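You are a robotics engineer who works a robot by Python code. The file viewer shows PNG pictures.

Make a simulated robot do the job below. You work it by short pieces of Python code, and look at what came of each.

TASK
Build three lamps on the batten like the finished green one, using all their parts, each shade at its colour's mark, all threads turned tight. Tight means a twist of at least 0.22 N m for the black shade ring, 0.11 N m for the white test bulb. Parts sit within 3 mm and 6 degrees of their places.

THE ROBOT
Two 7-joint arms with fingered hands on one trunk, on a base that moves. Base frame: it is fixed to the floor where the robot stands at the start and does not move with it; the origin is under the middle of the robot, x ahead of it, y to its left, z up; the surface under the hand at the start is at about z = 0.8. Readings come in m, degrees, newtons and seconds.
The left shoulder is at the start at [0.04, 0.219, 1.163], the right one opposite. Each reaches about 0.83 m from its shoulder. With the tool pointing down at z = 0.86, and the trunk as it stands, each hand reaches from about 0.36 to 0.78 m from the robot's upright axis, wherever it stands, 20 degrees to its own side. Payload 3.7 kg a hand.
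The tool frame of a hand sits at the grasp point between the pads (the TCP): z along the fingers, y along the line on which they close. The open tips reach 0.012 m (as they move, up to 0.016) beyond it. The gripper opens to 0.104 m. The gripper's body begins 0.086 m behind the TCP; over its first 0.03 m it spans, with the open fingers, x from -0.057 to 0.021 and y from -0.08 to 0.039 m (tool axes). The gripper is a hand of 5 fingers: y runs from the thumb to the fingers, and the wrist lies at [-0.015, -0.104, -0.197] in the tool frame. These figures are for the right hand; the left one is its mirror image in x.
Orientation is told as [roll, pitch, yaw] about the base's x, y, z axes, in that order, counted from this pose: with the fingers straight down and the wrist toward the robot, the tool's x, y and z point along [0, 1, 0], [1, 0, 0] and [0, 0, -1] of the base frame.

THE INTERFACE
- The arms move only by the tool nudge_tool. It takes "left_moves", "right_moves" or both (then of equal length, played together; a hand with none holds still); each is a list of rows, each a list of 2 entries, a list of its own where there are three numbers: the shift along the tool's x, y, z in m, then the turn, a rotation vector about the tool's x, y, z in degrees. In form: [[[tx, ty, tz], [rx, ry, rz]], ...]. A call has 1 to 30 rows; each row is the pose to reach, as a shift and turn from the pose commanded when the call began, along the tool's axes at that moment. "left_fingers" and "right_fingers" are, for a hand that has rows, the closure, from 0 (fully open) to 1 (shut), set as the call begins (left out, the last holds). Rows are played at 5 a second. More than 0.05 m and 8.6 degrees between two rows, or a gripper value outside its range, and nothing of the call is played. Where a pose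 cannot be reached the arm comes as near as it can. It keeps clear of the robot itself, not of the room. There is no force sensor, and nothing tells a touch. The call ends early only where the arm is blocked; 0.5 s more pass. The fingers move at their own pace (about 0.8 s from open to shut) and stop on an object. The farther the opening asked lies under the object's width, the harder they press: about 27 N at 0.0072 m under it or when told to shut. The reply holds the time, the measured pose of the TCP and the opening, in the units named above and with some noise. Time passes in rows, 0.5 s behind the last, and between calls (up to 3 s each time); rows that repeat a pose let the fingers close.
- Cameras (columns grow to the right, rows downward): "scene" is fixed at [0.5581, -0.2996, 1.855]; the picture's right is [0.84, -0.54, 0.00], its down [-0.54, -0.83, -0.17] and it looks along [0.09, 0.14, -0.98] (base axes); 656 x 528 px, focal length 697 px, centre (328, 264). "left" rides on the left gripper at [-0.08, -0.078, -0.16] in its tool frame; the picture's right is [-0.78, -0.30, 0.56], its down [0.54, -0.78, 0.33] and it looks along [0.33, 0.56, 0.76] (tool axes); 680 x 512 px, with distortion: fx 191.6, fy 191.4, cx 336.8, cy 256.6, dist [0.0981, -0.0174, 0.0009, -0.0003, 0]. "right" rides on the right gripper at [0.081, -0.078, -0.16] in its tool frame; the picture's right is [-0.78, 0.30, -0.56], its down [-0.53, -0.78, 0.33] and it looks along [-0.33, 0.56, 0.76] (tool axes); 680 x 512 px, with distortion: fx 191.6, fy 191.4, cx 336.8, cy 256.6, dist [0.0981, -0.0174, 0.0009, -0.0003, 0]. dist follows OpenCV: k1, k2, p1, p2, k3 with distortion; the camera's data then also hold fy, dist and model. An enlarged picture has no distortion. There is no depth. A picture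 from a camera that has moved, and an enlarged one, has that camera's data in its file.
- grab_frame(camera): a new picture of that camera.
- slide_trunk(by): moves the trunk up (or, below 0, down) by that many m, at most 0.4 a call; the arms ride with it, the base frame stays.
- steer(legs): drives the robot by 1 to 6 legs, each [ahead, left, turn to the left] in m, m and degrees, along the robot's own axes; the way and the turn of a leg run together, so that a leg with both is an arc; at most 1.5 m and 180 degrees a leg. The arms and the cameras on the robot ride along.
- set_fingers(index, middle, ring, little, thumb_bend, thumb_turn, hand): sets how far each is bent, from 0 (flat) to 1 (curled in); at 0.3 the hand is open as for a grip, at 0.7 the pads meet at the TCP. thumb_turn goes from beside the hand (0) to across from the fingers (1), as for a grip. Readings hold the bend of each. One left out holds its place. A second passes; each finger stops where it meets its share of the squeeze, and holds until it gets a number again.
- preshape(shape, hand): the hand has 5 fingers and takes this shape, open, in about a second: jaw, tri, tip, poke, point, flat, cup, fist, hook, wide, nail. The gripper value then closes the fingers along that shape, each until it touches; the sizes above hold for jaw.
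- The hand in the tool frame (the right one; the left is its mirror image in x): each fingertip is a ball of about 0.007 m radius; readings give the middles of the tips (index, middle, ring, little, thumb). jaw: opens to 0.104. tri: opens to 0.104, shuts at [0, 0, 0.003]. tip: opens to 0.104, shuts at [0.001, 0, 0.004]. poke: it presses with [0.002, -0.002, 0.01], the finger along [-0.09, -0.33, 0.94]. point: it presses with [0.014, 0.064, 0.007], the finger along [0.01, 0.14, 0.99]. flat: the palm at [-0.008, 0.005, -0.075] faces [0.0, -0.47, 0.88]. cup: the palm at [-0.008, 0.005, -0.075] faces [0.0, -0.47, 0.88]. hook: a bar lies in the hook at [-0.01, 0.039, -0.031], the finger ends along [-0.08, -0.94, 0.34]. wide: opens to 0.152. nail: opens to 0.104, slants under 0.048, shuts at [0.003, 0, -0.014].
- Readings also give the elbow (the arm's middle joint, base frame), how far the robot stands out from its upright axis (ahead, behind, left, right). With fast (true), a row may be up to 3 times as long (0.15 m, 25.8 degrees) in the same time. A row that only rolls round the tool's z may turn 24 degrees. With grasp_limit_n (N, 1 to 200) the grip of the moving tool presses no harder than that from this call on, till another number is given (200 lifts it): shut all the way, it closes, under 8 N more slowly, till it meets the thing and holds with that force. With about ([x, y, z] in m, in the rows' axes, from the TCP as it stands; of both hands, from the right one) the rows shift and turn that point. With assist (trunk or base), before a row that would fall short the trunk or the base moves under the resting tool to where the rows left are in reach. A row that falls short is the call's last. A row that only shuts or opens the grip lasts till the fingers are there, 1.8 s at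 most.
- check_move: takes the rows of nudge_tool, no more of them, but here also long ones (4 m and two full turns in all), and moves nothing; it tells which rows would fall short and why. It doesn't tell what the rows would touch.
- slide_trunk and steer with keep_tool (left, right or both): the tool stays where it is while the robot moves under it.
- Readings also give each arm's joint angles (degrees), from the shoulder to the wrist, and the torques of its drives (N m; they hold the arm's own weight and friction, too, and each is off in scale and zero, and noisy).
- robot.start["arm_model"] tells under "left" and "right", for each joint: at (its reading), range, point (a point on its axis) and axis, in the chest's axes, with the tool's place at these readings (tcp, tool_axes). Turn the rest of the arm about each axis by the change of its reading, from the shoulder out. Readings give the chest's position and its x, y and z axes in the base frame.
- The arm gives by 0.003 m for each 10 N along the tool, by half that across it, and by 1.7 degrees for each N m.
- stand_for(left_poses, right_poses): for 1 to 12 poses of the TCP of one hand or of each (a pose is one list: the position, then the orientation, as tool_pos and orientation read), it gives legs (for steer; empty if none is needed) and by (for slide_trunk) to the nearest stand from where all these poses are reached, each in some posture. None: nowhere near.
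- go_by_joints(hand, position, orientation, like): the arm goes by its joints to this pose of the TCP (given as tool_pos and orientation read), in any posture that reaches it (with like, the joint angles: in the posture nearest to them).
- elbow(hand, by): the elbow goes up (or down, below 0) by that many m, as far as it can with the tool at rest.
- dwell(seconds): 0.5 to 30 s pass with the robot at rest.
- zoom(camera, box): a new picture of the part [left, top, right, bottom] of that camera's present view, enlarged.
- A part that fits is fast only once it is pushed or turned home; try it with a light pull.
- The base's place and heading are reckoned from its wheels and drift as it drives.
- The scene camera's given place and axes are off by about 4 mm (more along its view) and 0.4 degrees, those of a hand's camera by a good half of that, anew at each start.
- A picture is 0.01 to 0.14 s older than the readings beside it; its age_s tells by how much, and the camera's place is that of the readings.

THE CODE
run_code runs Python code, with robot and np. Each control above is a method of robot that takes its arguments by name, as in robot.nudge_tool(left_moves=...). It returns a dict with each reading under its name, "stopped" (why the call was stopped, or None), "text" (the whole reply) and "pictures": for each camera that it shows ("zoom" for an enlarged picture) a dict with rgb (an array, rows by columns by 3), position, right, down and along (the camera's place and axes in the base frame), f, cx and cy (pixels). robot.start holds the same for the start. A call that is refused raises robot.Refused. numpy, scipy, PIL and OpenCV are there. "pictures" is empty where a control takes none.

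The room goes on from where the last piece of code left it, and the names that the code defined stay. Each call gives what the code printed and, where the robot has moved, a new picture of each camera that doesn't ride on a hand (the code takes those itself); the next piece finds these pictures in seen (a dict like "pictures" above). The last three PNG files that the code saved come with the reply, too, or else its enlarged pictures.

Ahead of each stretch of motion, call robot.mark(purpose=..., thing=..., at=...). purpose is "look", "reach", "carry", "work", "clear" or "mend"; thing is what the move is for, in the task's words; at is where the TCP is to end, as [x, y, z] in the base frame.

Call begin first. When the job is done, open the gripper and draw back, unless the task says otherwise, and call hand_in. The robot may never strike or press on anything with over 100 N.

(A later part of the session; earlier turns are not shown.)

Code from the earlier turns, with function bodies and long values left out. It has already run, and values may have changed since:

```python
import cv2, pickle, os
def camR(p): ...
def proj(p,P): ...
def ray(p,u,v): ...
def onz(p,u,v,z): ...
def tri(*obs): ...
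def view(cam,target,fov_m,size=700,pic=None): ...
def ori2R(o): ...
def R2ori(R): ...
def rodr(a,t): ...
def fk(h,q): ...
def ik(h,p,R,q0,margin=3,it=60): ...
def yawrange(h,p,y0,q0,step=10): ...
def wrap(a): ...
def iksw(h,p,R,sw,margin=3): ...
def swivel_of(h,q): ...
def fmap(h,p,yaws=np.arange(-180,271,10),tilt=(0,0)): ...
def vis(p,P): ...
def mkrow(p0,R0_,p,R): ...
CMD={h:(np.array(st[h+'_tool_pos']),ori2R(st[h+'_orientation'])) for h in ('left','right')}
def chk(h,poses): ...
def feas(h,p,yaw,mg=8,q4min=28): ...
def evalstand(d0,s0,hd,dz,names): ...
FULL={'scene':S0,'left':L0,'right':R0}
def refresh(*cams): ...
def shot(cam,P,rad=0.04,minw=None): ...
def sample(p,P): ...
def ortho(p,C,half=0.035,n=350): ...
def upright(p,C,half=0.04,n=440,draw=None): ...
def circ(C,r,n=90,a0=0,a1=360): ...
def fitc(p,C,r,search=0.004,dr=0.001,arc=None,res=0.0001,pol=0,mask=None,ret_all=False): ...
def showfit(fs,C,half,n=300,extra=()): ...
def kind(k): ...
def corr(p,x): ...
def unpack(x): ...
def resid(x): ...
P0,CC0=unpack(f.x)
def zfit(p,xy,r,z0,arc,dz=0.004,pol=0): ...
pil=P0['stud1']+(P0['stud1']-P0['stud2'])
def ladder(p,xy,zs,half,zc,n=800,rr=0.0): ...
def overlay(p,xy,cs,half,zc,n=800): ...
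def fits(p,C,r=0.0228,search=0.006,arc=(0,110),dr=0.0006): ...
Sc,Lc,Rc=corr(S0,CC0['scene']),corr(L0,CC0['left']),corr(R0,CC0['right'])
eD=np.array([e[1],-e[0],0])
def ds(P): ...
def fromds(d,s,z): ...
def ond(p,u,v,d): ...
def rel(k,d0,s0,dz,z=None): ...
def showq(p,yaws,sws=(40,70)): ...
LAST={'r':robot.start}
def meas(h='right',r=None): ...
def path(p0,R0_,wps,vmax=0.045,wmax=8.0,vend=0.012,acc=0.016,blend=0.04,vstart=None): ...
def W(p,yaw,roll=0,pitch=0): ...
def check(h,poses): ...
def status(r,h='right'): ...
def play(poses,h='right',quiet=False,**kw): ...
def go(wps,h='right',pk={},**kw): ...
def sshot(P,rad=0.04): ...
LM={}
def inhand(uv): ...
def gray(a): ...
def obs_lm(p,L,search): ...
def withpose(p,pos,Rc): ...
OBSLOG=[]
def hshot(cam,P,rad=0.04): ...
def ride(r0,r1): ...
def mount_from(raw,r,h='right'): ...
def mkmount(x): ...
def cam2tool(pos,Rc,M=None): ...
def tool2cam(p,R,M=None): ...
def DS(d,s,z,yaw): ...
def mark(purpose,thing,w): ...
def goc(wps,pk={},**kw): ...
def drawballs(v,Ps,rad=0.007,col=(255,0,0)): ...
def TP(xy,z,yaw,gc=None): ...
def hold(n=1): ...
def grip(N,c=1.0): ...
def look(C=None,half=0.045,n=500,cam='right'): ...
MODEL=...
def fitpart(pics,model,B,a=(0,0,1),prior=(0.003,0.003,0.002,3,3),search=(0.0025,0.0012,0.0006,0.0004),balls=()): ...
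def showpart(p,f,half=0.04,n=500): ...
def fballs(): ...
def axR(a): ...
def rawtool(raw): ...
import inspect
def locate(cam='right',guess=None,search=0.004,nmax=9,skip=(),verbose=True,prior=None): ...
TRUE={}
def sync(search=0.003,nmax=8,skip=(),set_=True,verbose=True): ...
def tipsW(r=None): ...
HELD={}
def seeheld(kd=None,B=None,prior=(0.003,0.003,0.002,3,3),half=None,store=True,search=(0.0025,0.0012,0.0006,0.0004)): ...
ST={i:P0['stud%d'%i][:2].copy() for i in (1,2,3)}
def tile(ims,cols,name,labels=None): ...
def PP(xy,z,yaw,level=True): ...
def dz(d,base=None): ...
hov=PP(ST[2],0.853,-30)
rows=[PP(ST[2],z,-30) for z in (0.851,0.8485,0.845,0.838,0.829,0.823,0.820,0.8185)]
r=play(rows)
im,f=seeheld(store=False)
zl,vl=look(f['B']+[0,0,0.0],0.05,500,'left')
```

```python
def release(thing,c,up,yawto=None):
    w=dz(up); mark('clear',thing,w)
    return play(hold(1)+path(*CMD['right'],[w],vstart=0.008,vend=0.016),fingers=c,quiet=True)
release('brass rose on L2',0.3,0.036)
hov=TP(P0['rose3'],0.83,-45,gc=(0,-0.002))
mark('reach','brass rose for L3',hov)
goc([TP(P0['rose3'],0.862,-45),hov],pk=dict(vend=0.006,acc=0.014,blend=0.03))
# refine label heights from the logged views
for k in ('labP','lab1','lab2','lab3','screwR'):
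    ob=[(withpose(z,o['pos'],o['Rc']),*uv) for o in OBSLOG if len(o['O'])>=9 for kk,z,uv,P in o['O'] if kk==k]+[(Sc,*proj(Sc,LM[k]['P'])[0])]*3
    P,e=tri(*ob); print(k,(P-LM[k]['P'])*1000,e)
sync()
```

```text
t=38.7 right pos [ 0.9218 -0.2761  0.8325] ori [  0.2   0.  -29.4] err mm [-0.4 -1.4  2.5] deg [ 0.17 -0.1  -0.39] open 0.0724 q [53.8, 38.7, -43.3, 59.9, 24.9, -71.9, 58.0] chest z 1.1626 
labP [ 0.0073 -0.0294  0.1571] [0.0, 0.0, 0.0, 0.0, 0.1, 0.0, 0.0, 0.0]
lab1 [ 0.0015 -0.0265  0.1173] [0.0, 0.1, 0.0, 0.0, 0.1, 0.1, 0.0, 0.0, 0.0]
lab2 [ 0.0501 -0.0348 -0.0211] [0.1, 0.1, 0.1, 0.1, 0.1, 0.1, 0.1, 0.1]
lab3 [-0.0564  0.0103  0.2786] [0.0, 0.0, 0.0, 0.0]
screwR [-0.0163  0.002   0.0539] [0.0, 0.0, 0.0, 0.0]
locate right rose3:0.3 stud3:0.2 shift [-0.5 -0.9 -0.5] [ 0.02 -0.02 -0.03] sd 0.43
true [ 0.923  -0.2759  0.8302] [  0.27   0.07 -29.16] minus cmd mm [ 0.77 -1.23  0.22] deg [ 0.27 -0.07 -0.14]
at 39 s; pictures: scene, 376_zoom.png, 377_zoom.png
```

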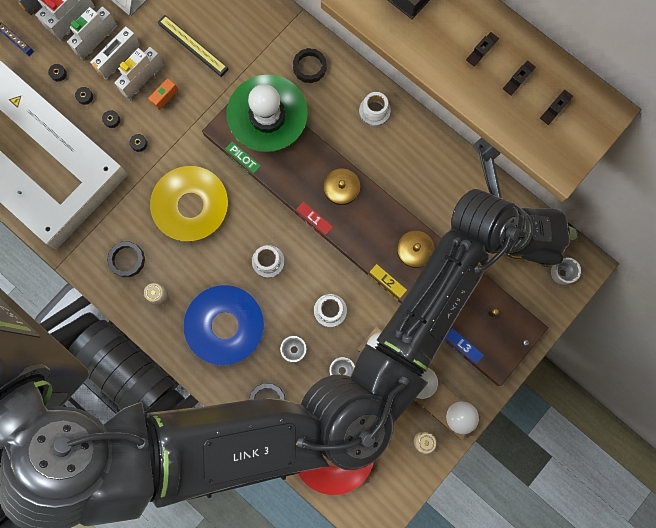

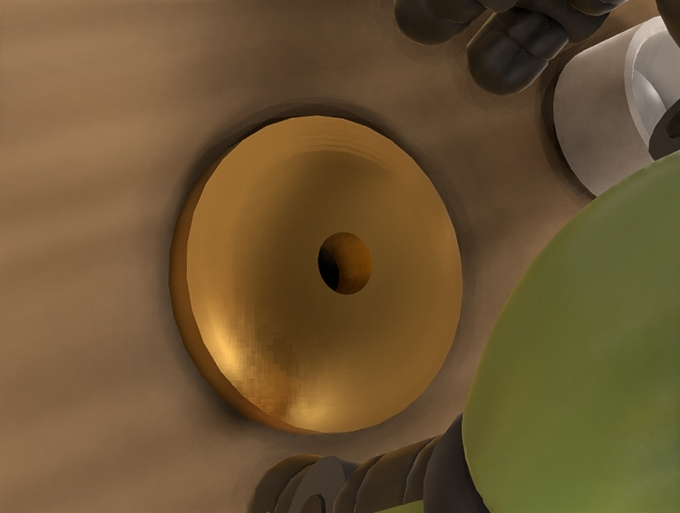

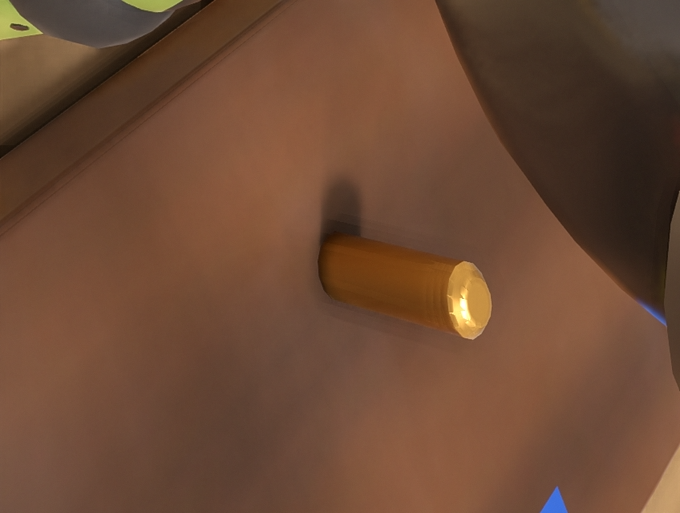

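```python
for k in ('labP','lab1','lab2','lab3'): LM[k]['P']=onz(Sc,*proj(Sc,LM[k]['P'])[0],0.8203)
def addrose(i):
    z=sshot(np.r_[ST[i],0.828]); f=fitc(z,np.r_[ST[i],0.828],0.028,0.002,0,arc=('far',120)); print('rose on',i,(f['c'][:2]-ST[i])*1000,f['rms'],f['n'])
    if f['n']>38 and f['rms']<0.00015: LM['r%d'%i]=dict(t='c',P=f['c'],r=0.028,pol=0,arc=('far',90))
addrose(1)
g=TP(P0['rose3'],0.8108,-45,gc=(0,-0.002))
mark('reach','brass rose for L3',g)
goc([g],pk=dict(vend=0.004,acc=0.008),quiet=True)
grip(9); LM.pop('rose3'); sync(set_=False)
im,f=seeheld('rose',np.r_[P0['rose3'][:2],0.800])
assert HELD['B'][2]<0.0128 and abs(f['tilt']).max()<2
hov=PP(ST[3],0.853,-30)
mark('carry','brass rose for L3',hov)
goc([dz(0.05),PP(ST[3]+0.02*eD[:2],0.872,-32),PP(ST[3],0.868,-30),hov],pk=dict(vstart=0.005,vend=0.005,acc=0.012,blend=0.02))
print(LAST['r']['right_fingertips']); sync(); im2,f=seeheld(); print('off stud mm',(f['B'][:2]-ST[3])*1000)
tile([im,im2],2,'a.png')
```

```text
rose on 1 [0.2613 0.1282] 4.240165184320542e-05 42
t=41.4 right pos [ 0.9204 -0.2745  0.8117] ori [ -0.4   0.2 -29.4] err mm [-1.8  0.2  0.9] deg [-0.25  0.37 -0.39] open 0.0491 q [52.7, 37.6, -43.7, 58.0, 23.8, -70.0, 58.5] chest z 1.1626 
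[[0.0086, 0.032, 0.0039], [-0.0092, 0.0325, 0.0026], [-0.0262, -0.0068, -0.0604], [-0.0368, -0.0085, -0.0666], [0.0003, -0.0331, 0.003]] [0.51, 0.51, 0.98, 0.99, 0.5, 1.0]
locate right stud3:0.1 shift [ 0.1 -1.2  0.7] [ 0.09 -0.01 -0.02] sd 0.92
true [ 0.9213 -0.2754  0.8107] [ -0.3    0.16 -29.21] minus cmd mm [-0.9  -0.75 -0.09] deg [-0.18  0.28 -0.19]
rose B [ 0.9206 -0.2756  0.7993] tilt [-0.2   0.09] | in tool mm [-0.46 -0.54 11.46] axis deg [-0.32 -0.38] | inl 0.95 n 133 med 0.031 sd [0.17 0.29 0.44 0.67 0.34]
t=44.2 right pos [ 0.8149 -0.3413  0.8663] ori [ -0.3   0.6 -14.3] err mm [-3.6  1.5  1.8] deg [ 0.07  0.21 -0.28] open 0.0486 q [34.9, 66.5, -36.2, 93.9, 42.6, -68.6, 52.4] chest z 1.1618 
[[0.0086, 0.032, 0.0039], [-0.0096, 0.0313, 0.0042], [-0.0253, -0.0052, -0.065], [-0.0374, -0.0057, -0.0696], [0.0003, -0.0331, 0.003]]
locate right lab2:0.1 lab3:0.4 bulb3:0.2 cupC:0.2 shift [-0.3 -1.3 -0.1] [ 0.06 -0.08 -0.07] sd 0.35
true [ 0.8173 -0.3411  0.8652] [ -0.26   0.6  -14.13] minus cmd mm [-1.21  1.72  0.76] deg [ 0.12  0.2  -0.11]
rose B [ 0.8165 -0.3416  0.8534] tilt [-0.15 -0.16] | in tool mm [-0.67 -0.59 11.84] axis deg [-0.45 -0.7 ] | inl 1.00 n 133 med 0.032 sd [0.19 0.24 0.41 0.55 0.37]
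off stud mm [-1.3465  1.5579]
at 44 s; pictures: scene, a.png
```

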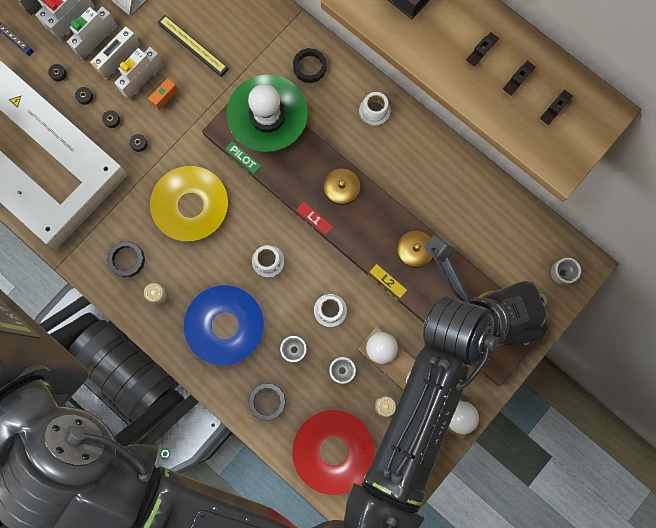

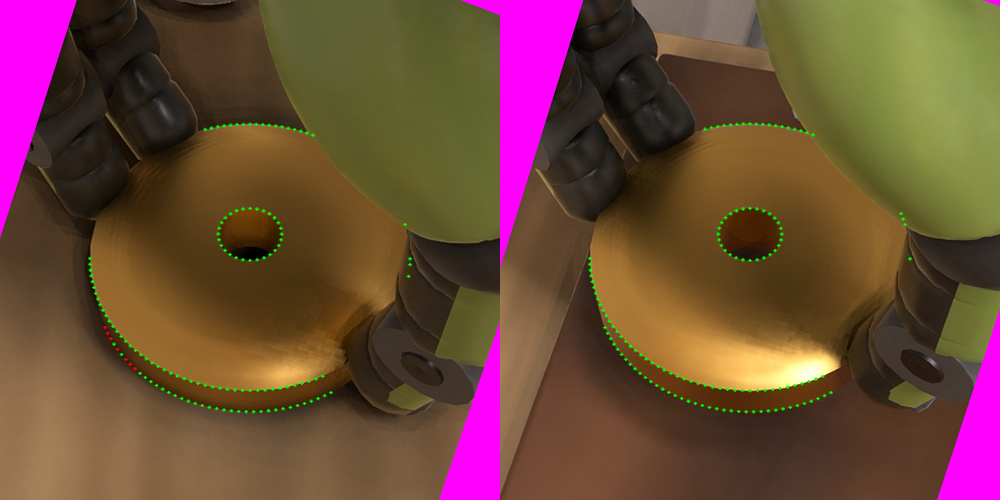

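```python
LM.pop('stud3'); addrose(2)
rows=[PP(ST[3],z,-30) for z in (0.851,0.8485,0.845,0.838,0.829,0.823,0.820,0.818)]
mark('carry','brass rose for L3',rows[-1])
r=play(rows); print(r['right_fingertips']); sync(set_=False); im,f=seeheld(store=False); print('off stud mm',(f['B'][:2]-ST[3])*1000)
zl,vl=look(f['B']+[0,0,0.0],0.05,500,'left')
tile([im,vl['rgb']],2,'a.png')
```

```text
rose on 2 [-0.2773 -0.2736] 5.176507907422846e-05 37
t=46.1 right pos [ 0.817  -0.3438  0.8318] ori [ -0.7   0.3 -14.1] err mm [-1.7 -1.2  2. ] deg [-0.34 -0.33 -0.08] open 0.0484 q [32.3, 64.5, -37.3, 90.8, 39.7, -64.3, 52.9] chest z 1.1618 
[[0.0086, 0.032, 0.0039], [-0.0084, 0.0308, 0.0037], [-0.0253, -0.0052, -0.065], [-0.0374, -0.0057, -0.0696], [0.0003, -0.0331, 0.003]]
locate right cupC:0.1 shift [ 0.1 -0.3 -0.1] [0.03 0.01 0.  ] sd 0.88
true [ 0.819 -0.343  0.832] [ -0.62   0.31 -14.06] minus cmd mm [ 0.3  -0.32  2.16] deg [-0.26 -0.33 -0.04]
rose B [ 0.818  -0.3434  0.8197] tilt [-1.16 -0.21] | in tool mm [-0.54 -0.75 12.34] axis deg [-1.11 -1.38] | inl 0.93 n 121 med 0.051 sd [0.23 0.29 0.5  0.61 0.42]
off stud mm [ 0.2387 -0.2155]
at 46 s; pictures: scene, a.png
```

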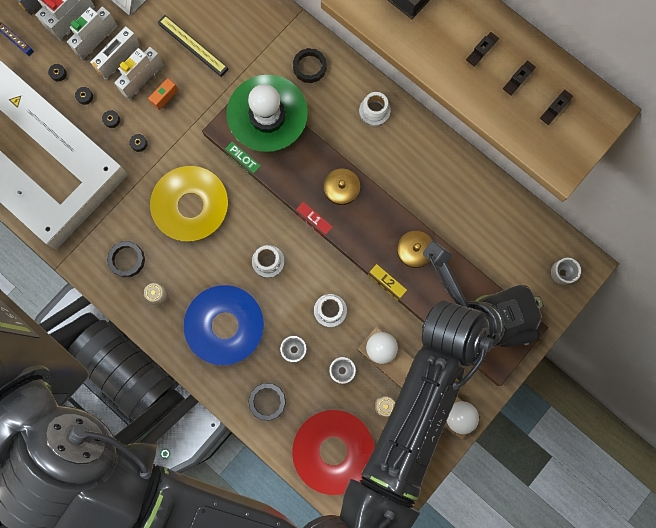

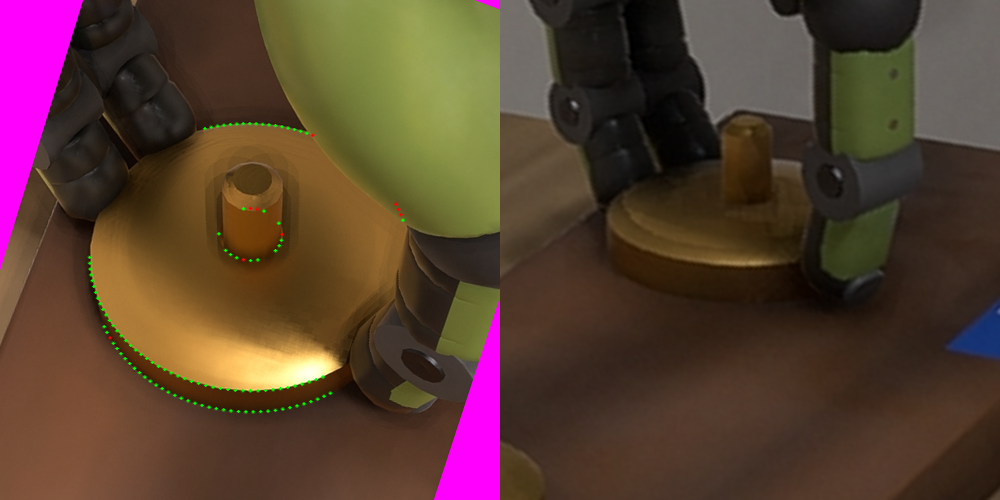

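```python
release('brass rose on L3',0.3,0.038)
hov=TP(P0['cupC'],0.842,-45,gc=(0,-0.001))
mark('reach','white cup for L3',hov)
goc([TP(P0['cupC'],0.868,-45),hov],pk=dict(vend=0.006,acc=0.014,blend=0.025),fingers=0.44)
sync()
z,v=look(np.r_[P0['cupC'][:2],0.82],0.04)
f=fitpart(z,MODEL['cup'],np.r_[P0['cupC'][:2],0.8],balls=fballs()); print(f['B']-np.r_[P0['cupC'][:2],0.8],f['tilt'],f['inl'],f['med'],f['sd'])
for r_,z_,arc in ((0.019,0.827,('far',90)),(0.0157,0.827,('far',90)),(0.0167,0.827,('near',80)),(0.019,0.805,('near',70))):
    q=fitc(z,np.r_[P0['cupC'][:2],z_],r_,0.0006,0.0006,arc=arc); print(r_,z_,q['r'],(q['c'][:2]-P0['cupC'][:2])*1000,q['rms'])
tile([showpart(z,f,0.035,700)],1,'a.png')
```

```text
t=49.9 right pos [ 0.9499 -0.355   0.8429] ori [ -0.4  -0.5 -29.1] err mm [-0.5 -2.3  0.9] deg [-0.59 -0.24 -0.09] open 0.0579 q [59.3, 40.0, -41.2, 44.3, 28.8, -63.1, 44.8] chest z 1.1612 
locate right cupC:0.2 screwR:0.0 shift [-0.8 -0.3 -0. ] [ 0.02 -0.05 -0.  ] sd 0.44
true [ 0.9518 -0.3548  0.8422] [ -0.3   -0.31 -29.03] minus cmd mm [ 1.44 -2.11  0.21] deg [-0.42 -0.13 -0.02]
[ 0.0001 -0.0006  0.0001] [ 0.062  -0.0711] 0.7553956834532374 0.04687124134239655 [0.0002 0.0005 0.0005 0.4837 0.4823]
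0.019 0.827 0.01899028456199678 [ 0.1444 -0.7482] 3.597322143392793e-05
0.0157 0.827 0.01567469046861988 [ 0.0133 -0.1273] 4.063747709429169e-05
0.0167 0.827 0.0157068796208024 [ 0.0132 -0.1637] 3.162349801039718e-05
0.019 0.805 0.01890685428168088 [-0.0177 -0.1454] 3.6591229395960475e-05
at 50 s; pictures: scene, a.png
```

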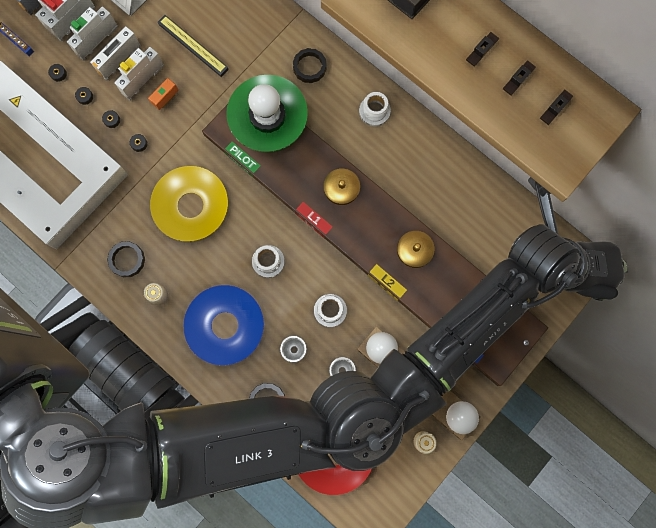

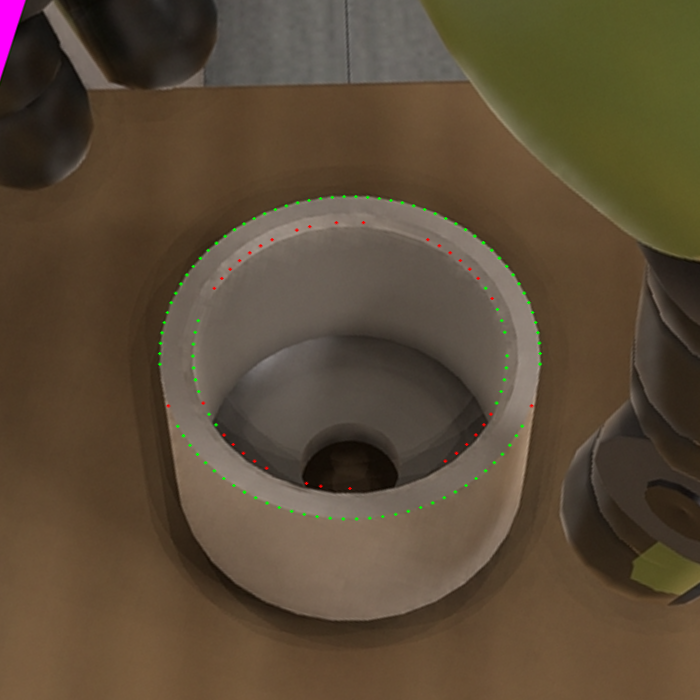

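```python
MODEL['cup']=[(0.019,0.028,'far',95,0),(0.0157,0.027,None,180,0),(0.019,0.028,'near',70,0),(0.0189,0.005,'near',70,0)]
f=fitpart(z,MODEL['cup'],np.r_[P0['cupC'][:2],0.8],balls=fballs()); print(f['B']-np.r_[P0['cupC'][:2],0.8],f['tilt'],f['inl'],f['med'],f['sd'])
g=TP(P0['cupC'],0.8200,-45,gc=(0,-0.001))
mark('reach','white cup for L3',g)
goc([g],pk=dict(vend=0.004,acc=0.008),quiet=True)
grip(20); LM.pop('cupC'); sync(set_=False)
im,f=seeheld('cup',np.r_[P0['cupC'][:2],0.800])
assert abs(f['tilt']).max()<3
hov=PP(ST[3],0.853,-30)
mark('carry','white cup for L3',hov)
goc([dz(0.05),PP(ST[3]+0.02*eD[:2],0.872,-32),PP(ST[3],0.868,-30),hov],pk=dict(vstart=0.008,vend=0.005,acc=0.012,blend=0.02))
print(LAST['r']['right_fingertips']); sync(); im2,f=seeheld(); print('off stud mm',(f['B'][:2]-ST[3])*1000)
zl,vl=look(f['B']+[0,0,0.0],0.05,500,'left')
tile([im,im2,vl['rgb']],3,'a.png')
```

```text
[ 0.     -0.0003 -0.0004] [ 0.1158 -0.2141] 0.9742268041237113 0.040545751906945246 [0.0001 0.0002 0.0003 0.2605 0.2088]
t=53.0 right pos [ 0.9468 -0.353   0.8199] ori [ -0.    0.1 -29.2] err mm [-3.6 -0.3 -0.1] deg [ 0.05  0.09 -0.19] open 0.0292 q [57.4, 39.1, -40.8, 42.7, 28.7, -60.4, 45.3] chest z 1.1611 
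[[0.0096, 0.0204, 0.0039], [-0.0092, 0.021, 0.0036], [-0.0248, -0.0068, -0.0631], [-0.0355, -0.0082, -0.0684], [0.0004, -0.0248, 0.003]] [0.6, 0.6, 1.0, 1.0, 0.56, 1.0]
locate right screwR:0.0 shift [ 0.  -0.2  0.2] [ 0.02 -0.   -0.  ] sd 0.76
true [ 0.9481 -0.3544  0.818 ] [  0.21   0.08 -29.07] minus cmd mm [-2.29 -1.65 -1.96] deg [ 0.23 -0.03 -0.05]
cup B [ 0.9486 -0.3521  0.8003] tilt [ 0.03 -1.25] | in tool mm [ 2.15 -0.62 17.77] axis deg [-0.87  0.55] | inl 0.74 n 70 med 0.139 sd [0.33 0.36 0.49 0.65 0.46]
t=55.2 right pos [ 0.8128 -0.3449  0.8716] ori [ -0.6  -0.5 -14.2] err mm [-5.   0.2  0.8] deg [ 0.27 -0.02 -0.19] open 0.0269 q [33.5, 67.5, -35.0, 95.4, 42.0, -68.3, 52.8] chest z 1.1627 
[[0.0096, 0.0204, 0.0039], [-0.0092, 0.021, 0.0036], [-0.0246, -0.0048, -0.0661], [-0.0372, -0.005, -0.0712], [0.0004, -0.0248, 0.003]]
locate right lab3:0.1 bulb3:0.2 shift [ 0.7 -1.3  0.4] [ 0.09  0.02 -0.07] sd 0.49
true [ 0.8152 -0.3444  0.8708] [ -0.49  -0.57 -13.92] minus cmd mm [-2.63  0.68 -0.03] deg [ 0.36 -0.11  0.1 ]
cup B [ 0.8147 -0.3437  0.8508] tilt [ 1.55 -2.93] | in tool mm [ 0.82 -0.87 19.96] axis deg [-2.96  2.78] | inl 0.81 n 86 med 0.120 sd [0.37 0.35 0.49 0.58 0.35]
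off stud mm [-3.1454 -0.4654]
at 55 s; pictures: scene, a.png
```

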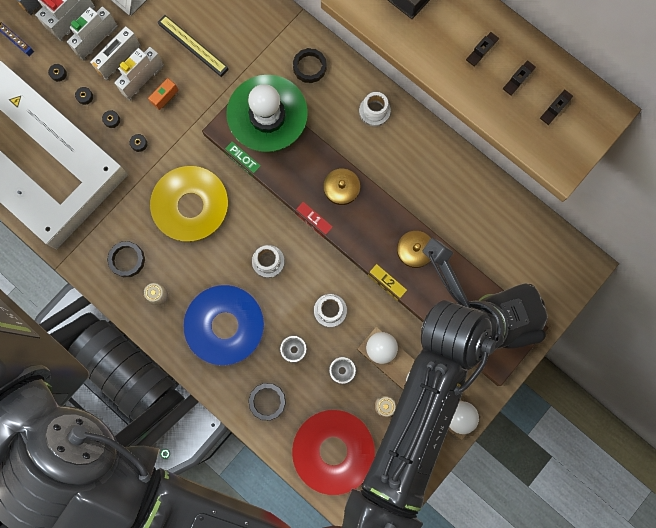

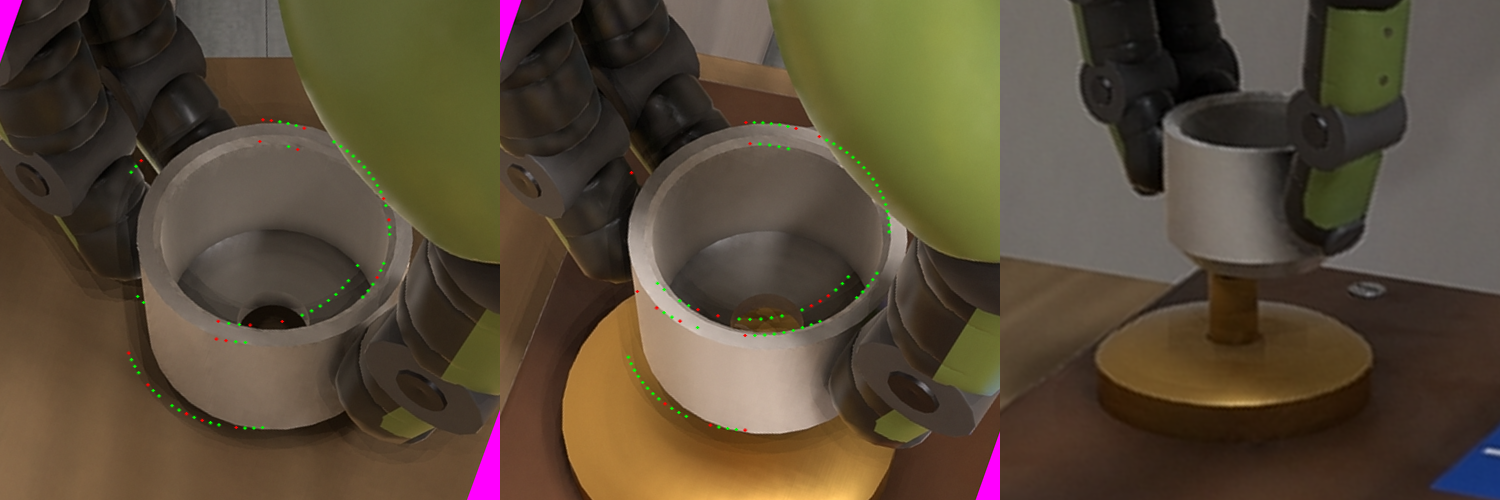

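```python
def coarse(p,model,B,a,balls=(),rng=0.005,step=0.0003):
    R=axR(a); v=p['position']-B; a0=np.arctan2(v[1],v[0]); D=np.linalg.norm(v); mpp=D/p['f']
    im=cv2.GaussianBlur(p['rgb'].astype(np.float32),(0,0),max(1.2,0.0002/mpp)); gy,gx=np.gradient(im,axis=(0,1))
    U=[];N=[];PO=[]
    for r,z,arc,hw,pol in model:
        n=int(np.clip(hw/180*r*2*np.pi/0.0015,12,60)); t=a0+(np.pi if arc=='far' else 0)+np.radians(np.linspace(-hw,hw,n,endpoint=hw<180))
        f=lambda t,r:B+R[:,2]*z+r*np.stack([np.cos(t),np.sin(t),0*t],1)@R.T
        uv=proj(p,f(t,r)); tg=proj(p,f(t+0.01,r))-uv; nn=np.c_[tg[:,1],-tg[:,0]]; nn/=np.linalg.norm(nn,axis=1)[:,None]; nn*=np.sign(((proj(p,f(t,r+0.0005))-uv)*nn).sum(1))[:,None]
        U.append(uv);N.append(nn);PO.append(np.full(n,pol))
    U=np.vstack(U);N=np.vstack(N);PO=np.concatenate(PO)
    g=np.arange(-rng,rng+1e-9,step); DX,DY=[x.ravel() for x in np.meshgrid(g,g)]
    c=B+R[:,2]*np.mean([m[1] for m in model]); sh=proj(p,c+np.c_[DX,DY,0*DX])-proj(p,c)
    S=(U[None]+sh[:,None]-0.5).astype(np.float32)
    G=cv2.remap(gx,S[...,0],S[...,1],cv2.INTER_LINEAR)*N[None,:,0,None]+cv2.remap(gy,S[...,0],S[...,1],cv2.INTER_LINEAR)*N[None,:,1,None]
    m=np.linalg.norm(G,axis=2)*((PO==0)|(G.sum(2)*PO>0)); sc=np.minimum(m,5).mean(1)
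    out=[]
    for i in np.argsort(-sc):
        if all(np.hypot(DX[i]-o[0],DY[i]-o[1])>0.0012 for o in out): out.append((DX[i],DY[i]))
        if len(out)==3: break
    return [B+[o[0],o[1],0] for o in out]
def fitbest(pics,M,B,a=(0,0,1),prior=(0.003,0.003,0.002,3,3),balls=(),rng=0.005):
    pics=pics if isinstance(pics,list) else [pics]; best=None
    for B0 in coarse(pics[0],M,np.array(B,float),a,rng=rng):
        try: f=fitpart(pics,M,B0,a,prior=prior,balls=balls,search=(0.0014,0.001,0.0007,0.0005,0.0004))
        except Exception as e: continue
        if best is None or f['inl']*f['n']>best['inl']*best['n']: best=f
    return best
def seeheld(kd=None,B=None,prior=(0.003,0.003,0.002,3,3),half=None,store=True,left=False):
    p,R=TRUE['p']; kd=kd or HELD['kind']; a=np.array([0,0,1.])
    if B is None: B=p+R@HELD['B']; a=R@HELD['a']
    M=MODEL[kd]; half=half or max(m[0] for m in M)+0.016; C=B+[0,0,np.mean([m[1] for m in M])]
    zs=[hshot('right',C,half)]+([hshot('left',C,half)] if left else [])
    f=fitbest(zs,M,B,a,prior=prior,balls=fballs())
    Bt,at=R.T@(f['B']-p),R.T@f['a']
    print(kd,'B',f['B'],'tilt',np.round(f['tilt'],2),'| in tool mm',np.round(Bt*1000,2),'axis deg',np.round(np.degrees(at[:2]),2),'| inl %.2f n %d med %.3f'%(f['inl'],f['n'],f['med']),'sd',np.round(f['sd']*[1e3,1e3,1e3,1,1],2))
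    if store: HELD.update(kind=kd,B=Bt,a=at)
    return np.hstack([showpart(z,f,half+0.003) for z in zs]),f
HELD.update(B=np.array([0,-0.002,0.018]),a=np.array([0,0,-1.]))
im,f=seeheld(store=False); print('off stud mm',(f['B'][:2]-ST[3])*1000)
locate('left',search=0.006,nmax=12); LEFTCAM=FULL['left']
im2,f=seeheld(left=True); print('off stud mm',(f['B'][:2]-ST[3])*1000)
tile([np.hstack([im,im2])],1,'a.png')
```

```text
cup B [ 0.8126 -0.3453  0.8509] tilt [0.06 0.54] | in tool mm [-1.27 -2.43 19.88] axis deg [0.05 0.5 ] | inl 0.94 n 113 med 0.036 sd [0.26 0.24 0.35 0.47 0.24]
off stud mm [-5.163  -2.1097]
locate left insA:0.2 yellow:0.7 pbulb:0.4 labP:0.2 blue:0.2 shellA:1.0 lab1:0.3 lab2:0.4 bulb1:0.4 red:0.4 insB:0.1 bulb2:0.3 shift [-0.3 -2.6  0.2] [-0.04 -0.05 -0.18] sd 0.44
cup B [ 0.8126 -0.3447  0.8522] tilt [-1.88  0.81] | in tool mm [-0.76 -2.64 18.58] axis deg [-0.16 -1.45] | inl 0.91 n 186 med 0.042 sd [0.11 0.1  0.05 0.18 0.16]
off stud mm [-5.252  -1.5496]
at 55 s; pictures: a.png
```

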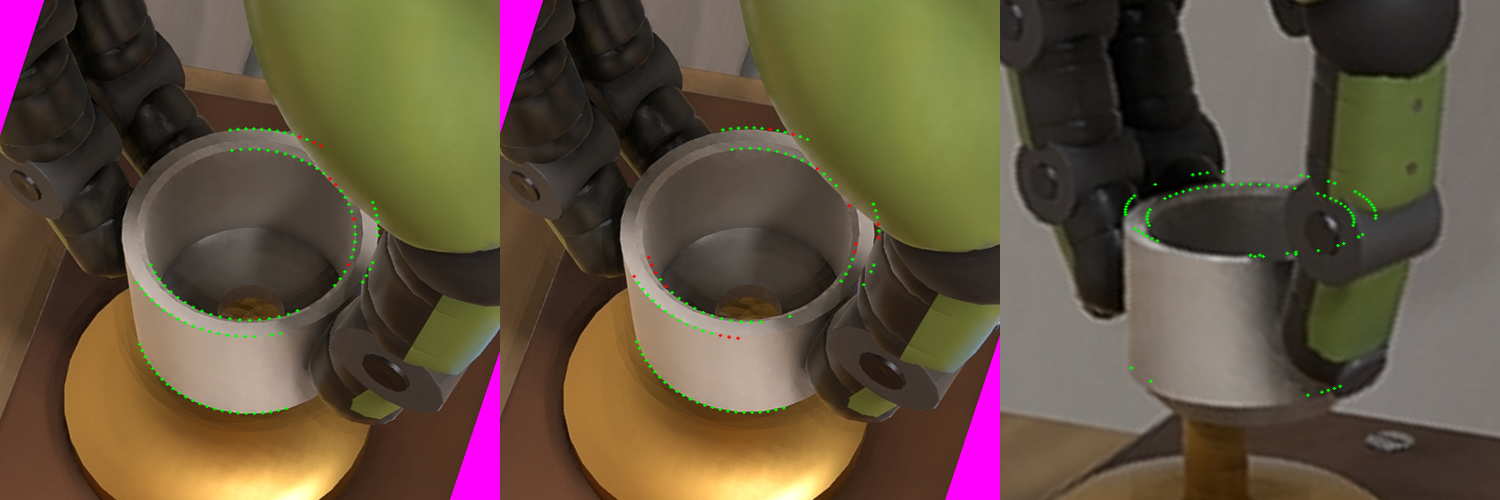

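```python
src=inspect.getsource(fitpart) if False else None
def fballs():
    T=tipsW(); return [(T[4],0.011)]
HELD.update(B=np.array([-0.00127,-0.00243,0.0199]),a=np.array([0,0,-1.]))
im,f=seeheld(); print('off stud mm',(f['B'][:2]-ST[3])*1000)
w=PP(ST[3],0.8512,-30); mark('carry','white cup for L3',w)
play([w]); sync(); im,f=seeheld(); print('off stud mm',(f['B'][:2]-ST[3])*1000)
z=hshot('right',np.r_[ST[3],0.828],0.04); q=fitc(z,np.r_[ST[3],0.828],0.028,0.002,0,arc=('near',60)); print('rose seen off',(q['c'][:2]-ST[3])*1000,q['n'],q['rms'])
zl,vl=look(f['B']+[0,0,0.0],0.04,500,'left')
tile([im,vl['rgb']],2,'a.png')
```

```text
cup B [ 0.8127 -0.3454  0.8507] tilt [-0.01  0.59] | in tool mm [-1.35 -2.36 20.02] axis deg [0.08 0.42] | inl 0.96 n 162 med 0.031 sd [0.23 0.21 0.3  0.38 0.23]
off stud mm [-5.1116 -2.2068]
t=56.0 right pos [ 0.8188 -0.3433  0.8711] ori [ -0.2  -0.6 -14.3] err mm [-1.5 -0.9 -0.1] deg [-0.32 -0.11 -0.29] open 0.0269 q [35.7, 67.2, -36.7, 94.3, 42.6, -67.9, 52.7] chest z 1.1622 
locate right lab2:0.1 lab3:0.6 bulb3:0.3 shift [-0.7 -1.5  0.3] [ 0.08 -0.05 -0.05] sd 0.46
true [ 0.8209 -0.3428  0.8721] [ -0.09  -0.64 -14.01] minus cmd mm [ 0.63 -0.4   0.87] deg [-0.22 -0.17  0.01]
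cup B [ 0.8185 -0.3436  0.8521] tilt [-0.23  0.2 ] | in tool mm [-1.33 -2.35 20.01] axis deg [0.05 0.37] | inl 0.95 n 166 med 0.038 sd [0.23 0.21 0.3  0.38 0.23]
off stud mm [ 0.7066 -0.4567]
rose seen off [ 0.3985 -0.5758] 47 4.454154181878771e-05
at 56 s; pictures: scene, a.png
```

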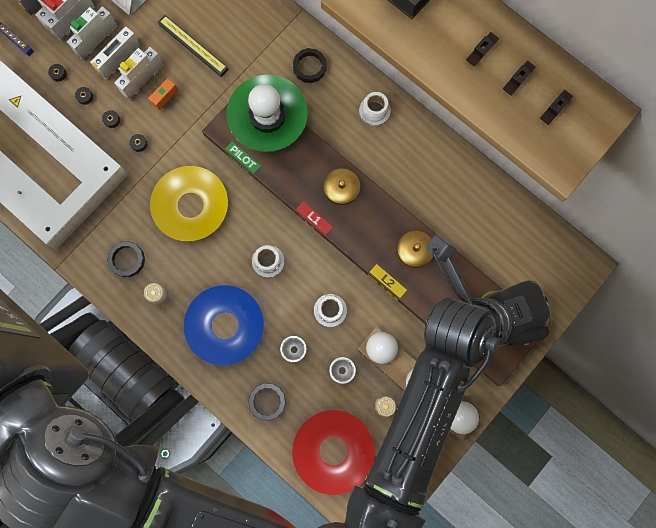

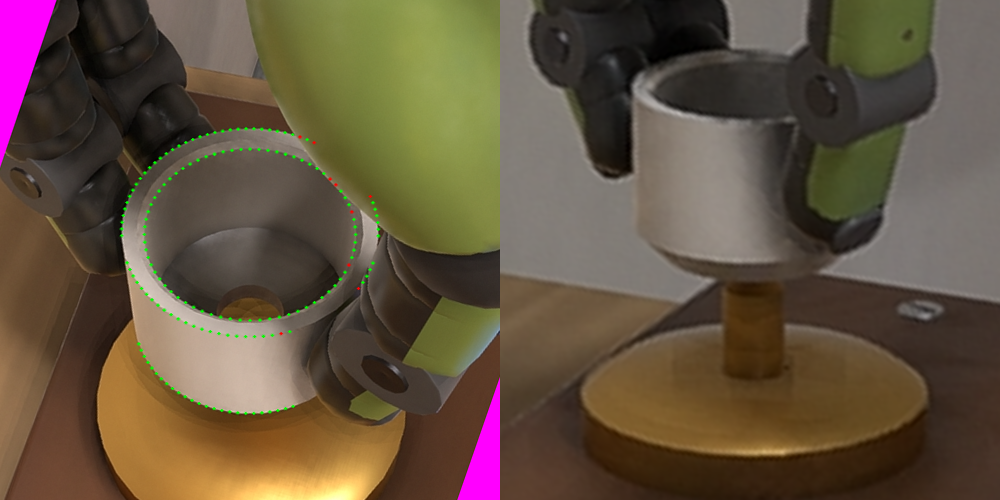

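```python
tq0=np.array(LAST['r']['right_joint torques'])
xy=ST[3]+[0.0003,-0.0003]
rows=[PP(xy,z,-30) for z in (0.8495,0.847,0.843,0.838,0.834,0.8315)]
mark('carry','white cup for L3',rows[-1])
r=play(rows); print(np.array(r['right_joint torques'])-tq0); sync(set_=False); im,f=seeheld(store=False); print('off stud mm',(f['B'][:2]-ST[3])*1000)
zl,vl=look(f['B']+[0,0,0.0],0.04,500,'left')
tile([im,vl['rgb']],2,'a.png')
```

```text
t=58.3 right pos [ 0.8196 -0.3424  0.8527] ori [  0.2  -0.1 -14.2] err mm [-1.   0.4  1.2] deg [ 0.21  0.22 -0.18] open 0.0292 q [34.2, 66.0, -37.3, 92.2, 41.6, -65.5, 52.8] chest z 1.1629 
[ 1.06  0.05 -0.29 -0.66 -0.43  0.04 -0.12]
locate right lab3:0.1 shift [ 0.7 -1.1  0.6] [ 0.07  0.04 -0.02] sd 0.94
true [ 0.8214 -0.3428  0.8515] [  0.23  -0.12 -14.  ] minus cmd mm [ 0.86 -0.05 -0.05] deg [0.24 0.2  0.01]
cup B [ 0.8184 -0.3434  0.8319] tilt [-0.19 -0.39] | in tool mm [-1.38 -2.82 19.53] axis deg [-0.19  0.02] | inl 0.96 n 159 med 0.030 sd [0.24 0.21 0.31 0.39 0.23]
off stud mm [ 0.6155 -0.206 ]
at 58 s; pictures: scene, a.png
```

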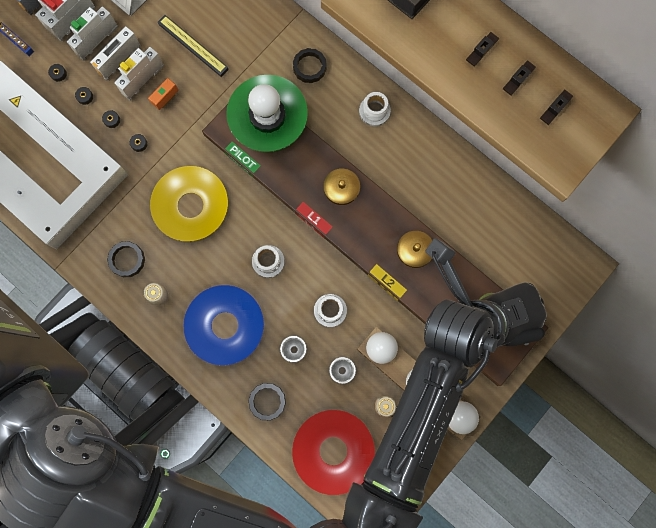

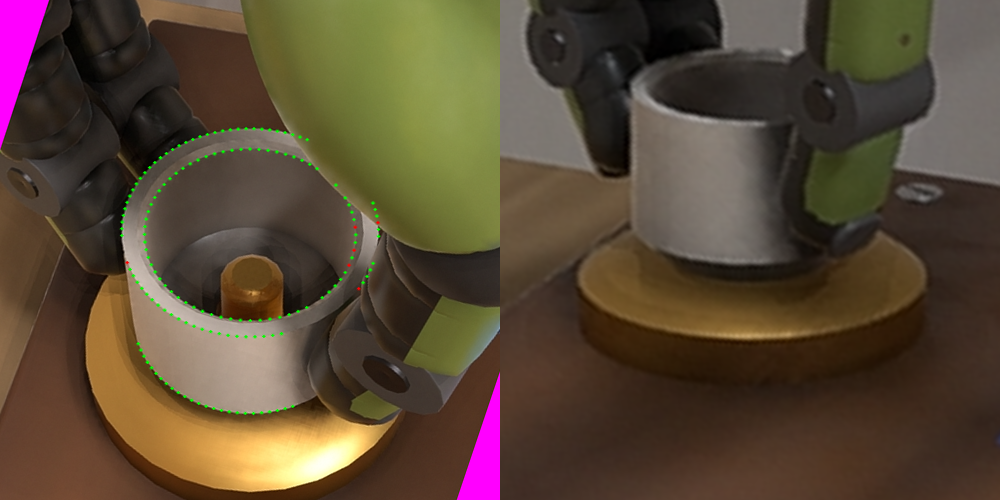

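```python
base=CMD['right']
mark('work','white cup on L3',dz(-0.005))
r=play([dz(-0.0025),dz(-0.005)]); print(np.array(r['right_joint torques'])-tq0); sync(set_=False); im,f=seeheld(store=False)
r=play([dz(0.0,base),dz(0.003,base)]); print(np.array(r['right_joint torques'])-tq0); sync(set_=False); im2,f=seeheld(store=False)
zl,vl=look(np.r_[ST[3],0.832],0.04,500,'left')
tile([im,im2,vl['rgb']],3,'a.png')
```

```text
t=59.1 right pos [ 0.8201 -0.3425  0.8517] ori [  0.   -0.2 -14.3] err mm [-0.5  0.3  5.2] deg [-0.    0.17 -0.29] open 0.0281 q [34.1, 65.8, -37.3, 92.0, 41.3, -65.2, 52.9] chest z 1.1623 
[-1.42 -1.58 -1.8  -1.26 -0.04 -0.29 -0.15]
locate right lab3:0.1 shift [ 0.5 -0.7  0.4] [ 0.06  0.03 -0.01] sd 0.88
true [ 0.8218 -0.3427  0.8502] [  0.14  -0.41 -14.  ] minus cmd mm [1.24 0.03 3.67] deg [ 0.08 -0.06  0.01]
cup B [ 0.8185 -0.3436  0.8312] tilt [-0.16 -0.1 ] | in tool mm [-1.73 -3.17 19.  ] axis deg [-0.    0.28] | inl 0.97 n 157 med 0.036 sd [0.25 0.22 0.32 0.39 0.23]
t=59.9 right pos [ 0.8199 -0.3428  0.855 ] ori [  0.   -0.1 -14.3] err mm [-0.7 -0.   0.5] deg [ 0.02  0.27 -0.29] open 0.0271 q [34.3, 66.1, -37.1, 92.5, 41.7, -65.9, 52.8] chest z 1.1618 
[ 1.14  0.43 -0.09 -0.44 -0.18 -0.01 -0.07]
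locate right lab3:0.1 shift [-0.3 -0.7  0.3] [ 0.05 -0.01  0.01] sd 0.86
true [ 0.8215 -0.3429  0.8531] [  0.18  -0.22 -14.09] minus cmd mm [ 0.93 -0.14 -1.45] deg [ 0.16  0.11 -0.08]
cup B [ 0.8184 -0.3436  0.8333] tilt [ 0.11 -0.17] | in tool mm [-1.5  -2.89 19.75] axis deg [0.03 0.36] | inl 0.97 n 160 med 0.033 sd [0.23 0.21 0.3  0.38 0.23]
at 60 s; pictures: scene, a.png
```

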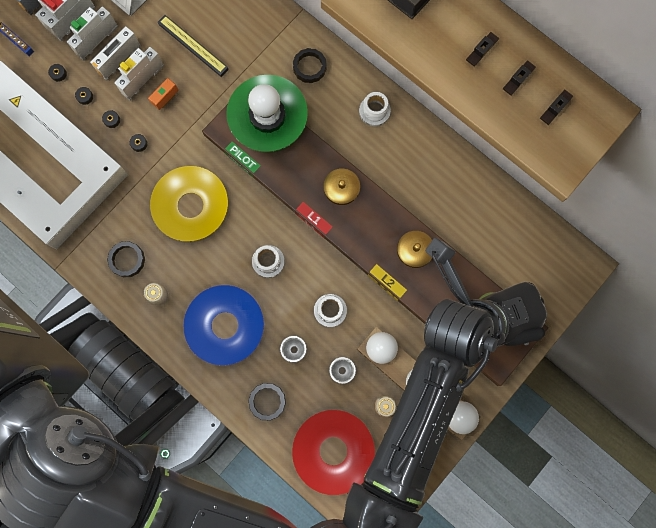

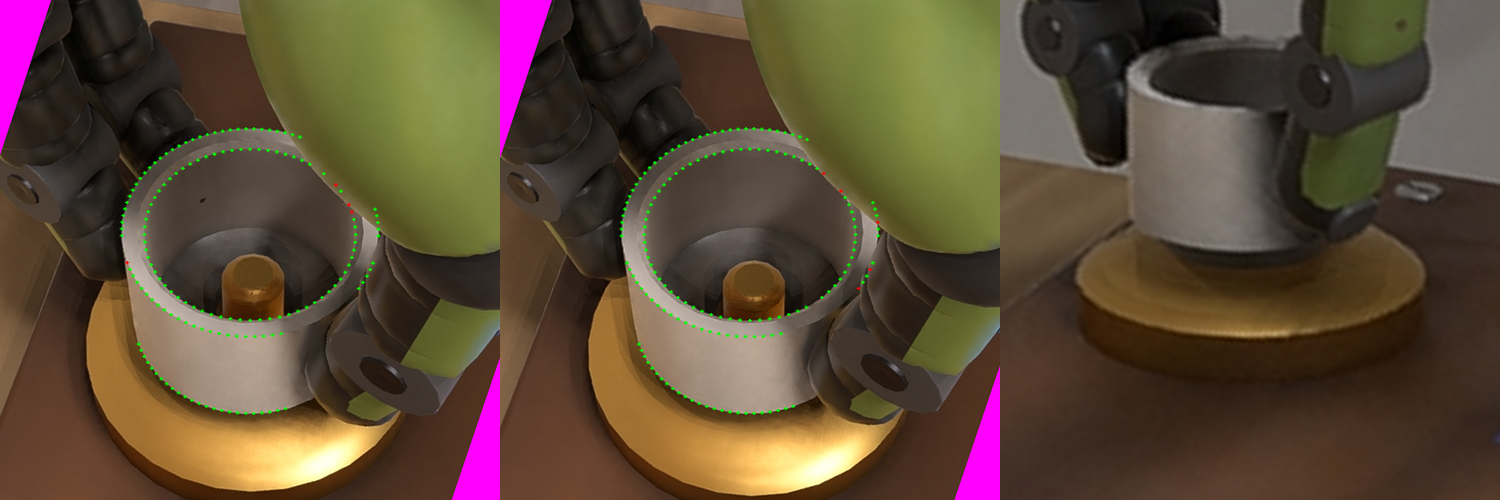

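```python
def jac(r=None):
    r=r or LAST['r']; p,R,P,X=fk('right',r['right_joint angles']); return np.vstack([np.cross(X,p-P).T,X.T])
J=jac(); print('torque per N upward',-J[2]); print('per N x',-J[0],'per N y',-J[1]); print('per Nm about z',-J[5])
print(tq0,LAST['r']['right_joint torques'])
print(LAST['r']['text'])
zp=hshot('left',np.r_[pil[:2],0.86],0.07)
tile([overlay(zp,pil,[(0.028,0.82),(0.028,0.828),(0.0189,0.837),(0.019,0.860),(0.024,0.860),(0.0602,0.8807),(0.027,0.8818),(0.0134,0.8943)],0.07,0.865,900)],1,'a.png')
```

```text
torque per N upward [-0.4769 -0.2151 -0.3767 -0.126   0.0664 -0.0733 -0.0091]
per N x [-0.3067  0.1466 -0.1935 -0.0409  0.0555 -0.1847 -0.028 ] per N y [-0.0007  0.5221  0.0888 -0.3802 -0.1895 -0.0957 -0.0245]
per Nm about z [-0.0015  0.5646  0.333  -0.9429 -0.0094 -0.4826  0.7956]
[11.   11.59  5.9   0.84 -0.51  0.64  0.19] [12.14, 12.02, 5.81, 0.4, -0.69, 0.63, 0.12]
time: 59.9
left_tool_pos: [0.3037, 0.3508, 1.0285]
left_orientation: [0.0, 0.1, -54.2]
left_opening: 0.1035
left_shape: jaw
left_bend: [0.3, 0.3, 0.3, 0.3, 0.3, 0.97]
left_fingertips: [[-0.0059, 0.0582, 0.0027], [0.0111, 0.0594, 0.0041], [0.0281, 0.0597, 0.0], [0.0432, 0.057, -0.0195], [0.0007, -0.0585, 0.0014]]
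left_joint angles: [94.1, 117.1, -76.9, 135.6, 129.1, -78.9, -50.2]
left_joint torques: [0.64, -0.57, 3.72, -1.85, 0.63, 0.68, 0.2]
left_elbow: [-0.0298, 0.4425, 1.1569]
right_tool_pos: [0.8199, -0.3428, 0.855]
right_orientation: [0.0, -0.1, -14.3]
right_opening: 0.0271
right_shape: tri
right_bend: [0.6, 0.6, 1.0, 1.0, 0.57, 1.0]
right_fingertips: [[0.0083, 0.0189, 0.0038], [-0.0083, 0.0201, 0.0035], [-0.0246, -0.0048, -0.0661], [-0.0372, -0.005, -0.0712], [0.0004, -0.0248, 0.003]]
right_joint angles: [34.3, 66.1, -37.1, 92.5, 41.7, -65.9, 52.8]
right_joint torques: [12.14, 12.02, 5.81, 0.4, -0.69, 0.63, 0.12]
right_elbow: [0.4555, -0.4756, 1.0571]
right joints allow a turn about the tool's z of: [120.0, -110.0]
trunk travel left (down, up): [-0.4, 0.071]
robot x, y, heading: [0.1939, -0.0257, 15.9]
stands out: [0.567, 0.345, 0.574, 0.574]
chest position: [0.1931, -0.0235, 1.1618]
chest axes: [[0.9618, 0.2736, 0.0], [-0.2736, 0.9618, 0.0], [0.0, -0.0001, 1.0]]
at 60 s; pictures: a.png
```

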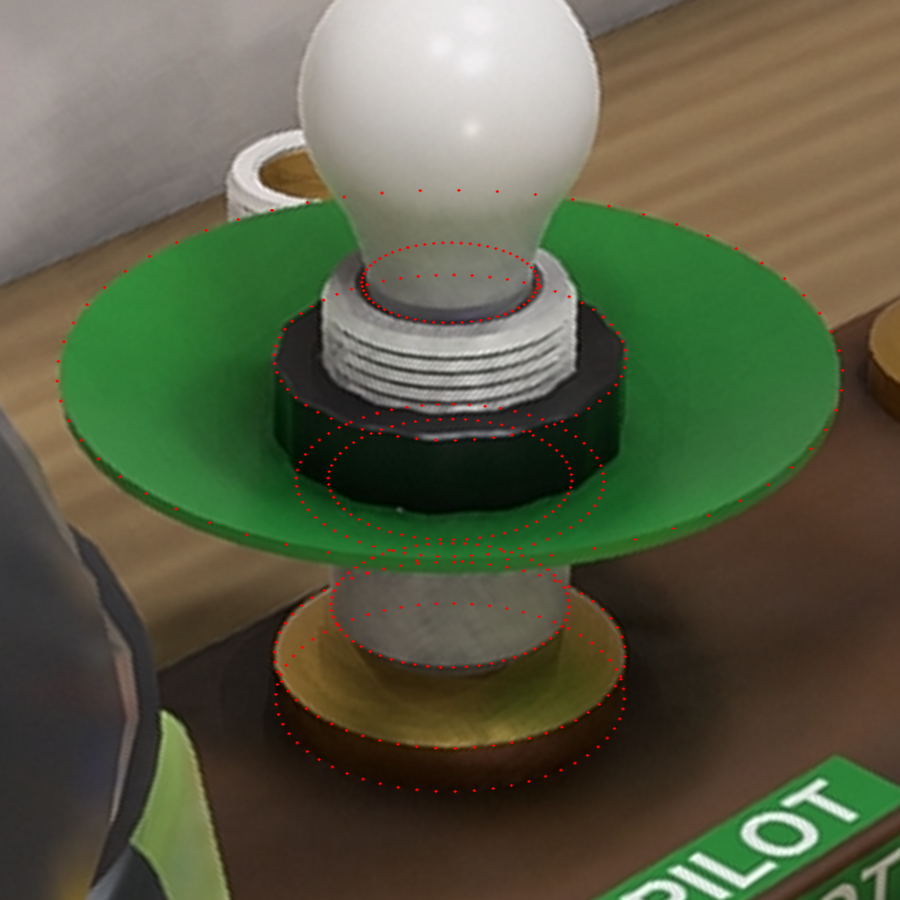

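```python
def force(tq_ref,r=None,mode='z'):
    r=r or LAST['r']; J=jac(r); d=np.array(r['right_joint torques'])-tq_ref; w=1/np.array([.5,.5,.3,.3,.15,.12,.08])
    A=-J[:3].T*w[:,None]; F=np.linalg.lstsq(A,d*w,rcond=None)[0]; Fz=(A[:,2]@(d*w))/(A[:,2]@A[:,2])
    return 'Fz %.1f | F(robot axes) %s'%(Fz,np.round(F,1))
def tq(): return np.array(LAST['r']['right_joint torques'])
mark('work','white cup on L3',dz(0.021,base))
play([dz(0.010,base),dz(0.018,base),dz(0.0215,base)]); sync(set_=False); im,f=seeheld(store=False); off=f['B'][:2]-ST[3]; print('off',off*1000); tq0=tq()
assert np.linalg.norm(off)<0.002
b2=(base[0]-np.r_[off*0.5,0],base[1])
mark('work','white cup on L3',dz(-0.014,b2))
play([dz(z,b2) for z in (0.018,0.014,0.008,0.003,-0.002,-0.008,-0.014)]); print(force(tq0)); sync(set_=False); im,f=seeheld(store=False)
zl,vl=look(np.r_[ST[3],0.84],0.04,500,'left')
tile([im,vl['rgb']],3,'a.png')
```

```text
t=60.8 right pos [ 0.8211 -0.3434  0.8731] ori [  0.   -0.1 -14.3] err mm [ 0.5 -0.6  0.1] deg [ 0.02  0.27 -0.29] open 0.028 q [35.8, 66.8, -36.3, 93.6, 43.1, -68.2, 51.9] chest z 1.1618 
locate right lab2:0.0 lab3:0.3 bulb3:0.2 shift [-0.4 -1.1  0.3] [ 0.09 -0.05 -0.04] sd 0.44
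true [ 0.8224 -0.3427  0.8724] [  0.12  -0.22 -13.99] minus cmd mm [ 1.8   0.05 -0.66] deg [0.1  0.13 0.02]
cup B [ 0.8192 -0.3435  0.8527] tilt [0.32 0.54] | in tool mm [-1.58 -2.94 19.67] axis deg [0.72 0.4 ] | inl 0.97 n 158 med 0.037 sd [0.24 0.21 0.31 0.39 0.23]
off [ 1.4127 -0.3221]
t=62.7 right pos [ 0.8206 -0.3424  0.8496] ori [  0.5  -1.  -14.2] err mm [ 0.7  0.2 12.1] deg [ 0.28 -0.72 -0.18] open 0.0287 q [33.2, 65.4, -36.8, 91.8, 40.5, -64.4, 53.2] chest z 1.1614 
Fz 16.0 | F(robot axes) [-0.3 -0.3 16.2]
locate right lab3:0.1 shift [-0.2 -0.7  0.4] [ 0.05 -0.01  0.01] sd 0.87
true [ 0.8222 -0.3421  0.8479] [  0.5   -1.02 -14.02] minus cmd mm [ 2.31  0.51 10.37] deg [ 0.28 -0.74 -0.  ]
cup B [ 0.8191 -0.3439  0.8302] tilt [-0.86 -0.2 ] | in tool mm [-2.67 -2.86 17.65] axis deg [0.09 0.23] | inl 0.96 n 153 med 0.051 sd [0.3  0.25 0.37 0.43 0.25]
at 63 s; pictures: scene, a.png
```

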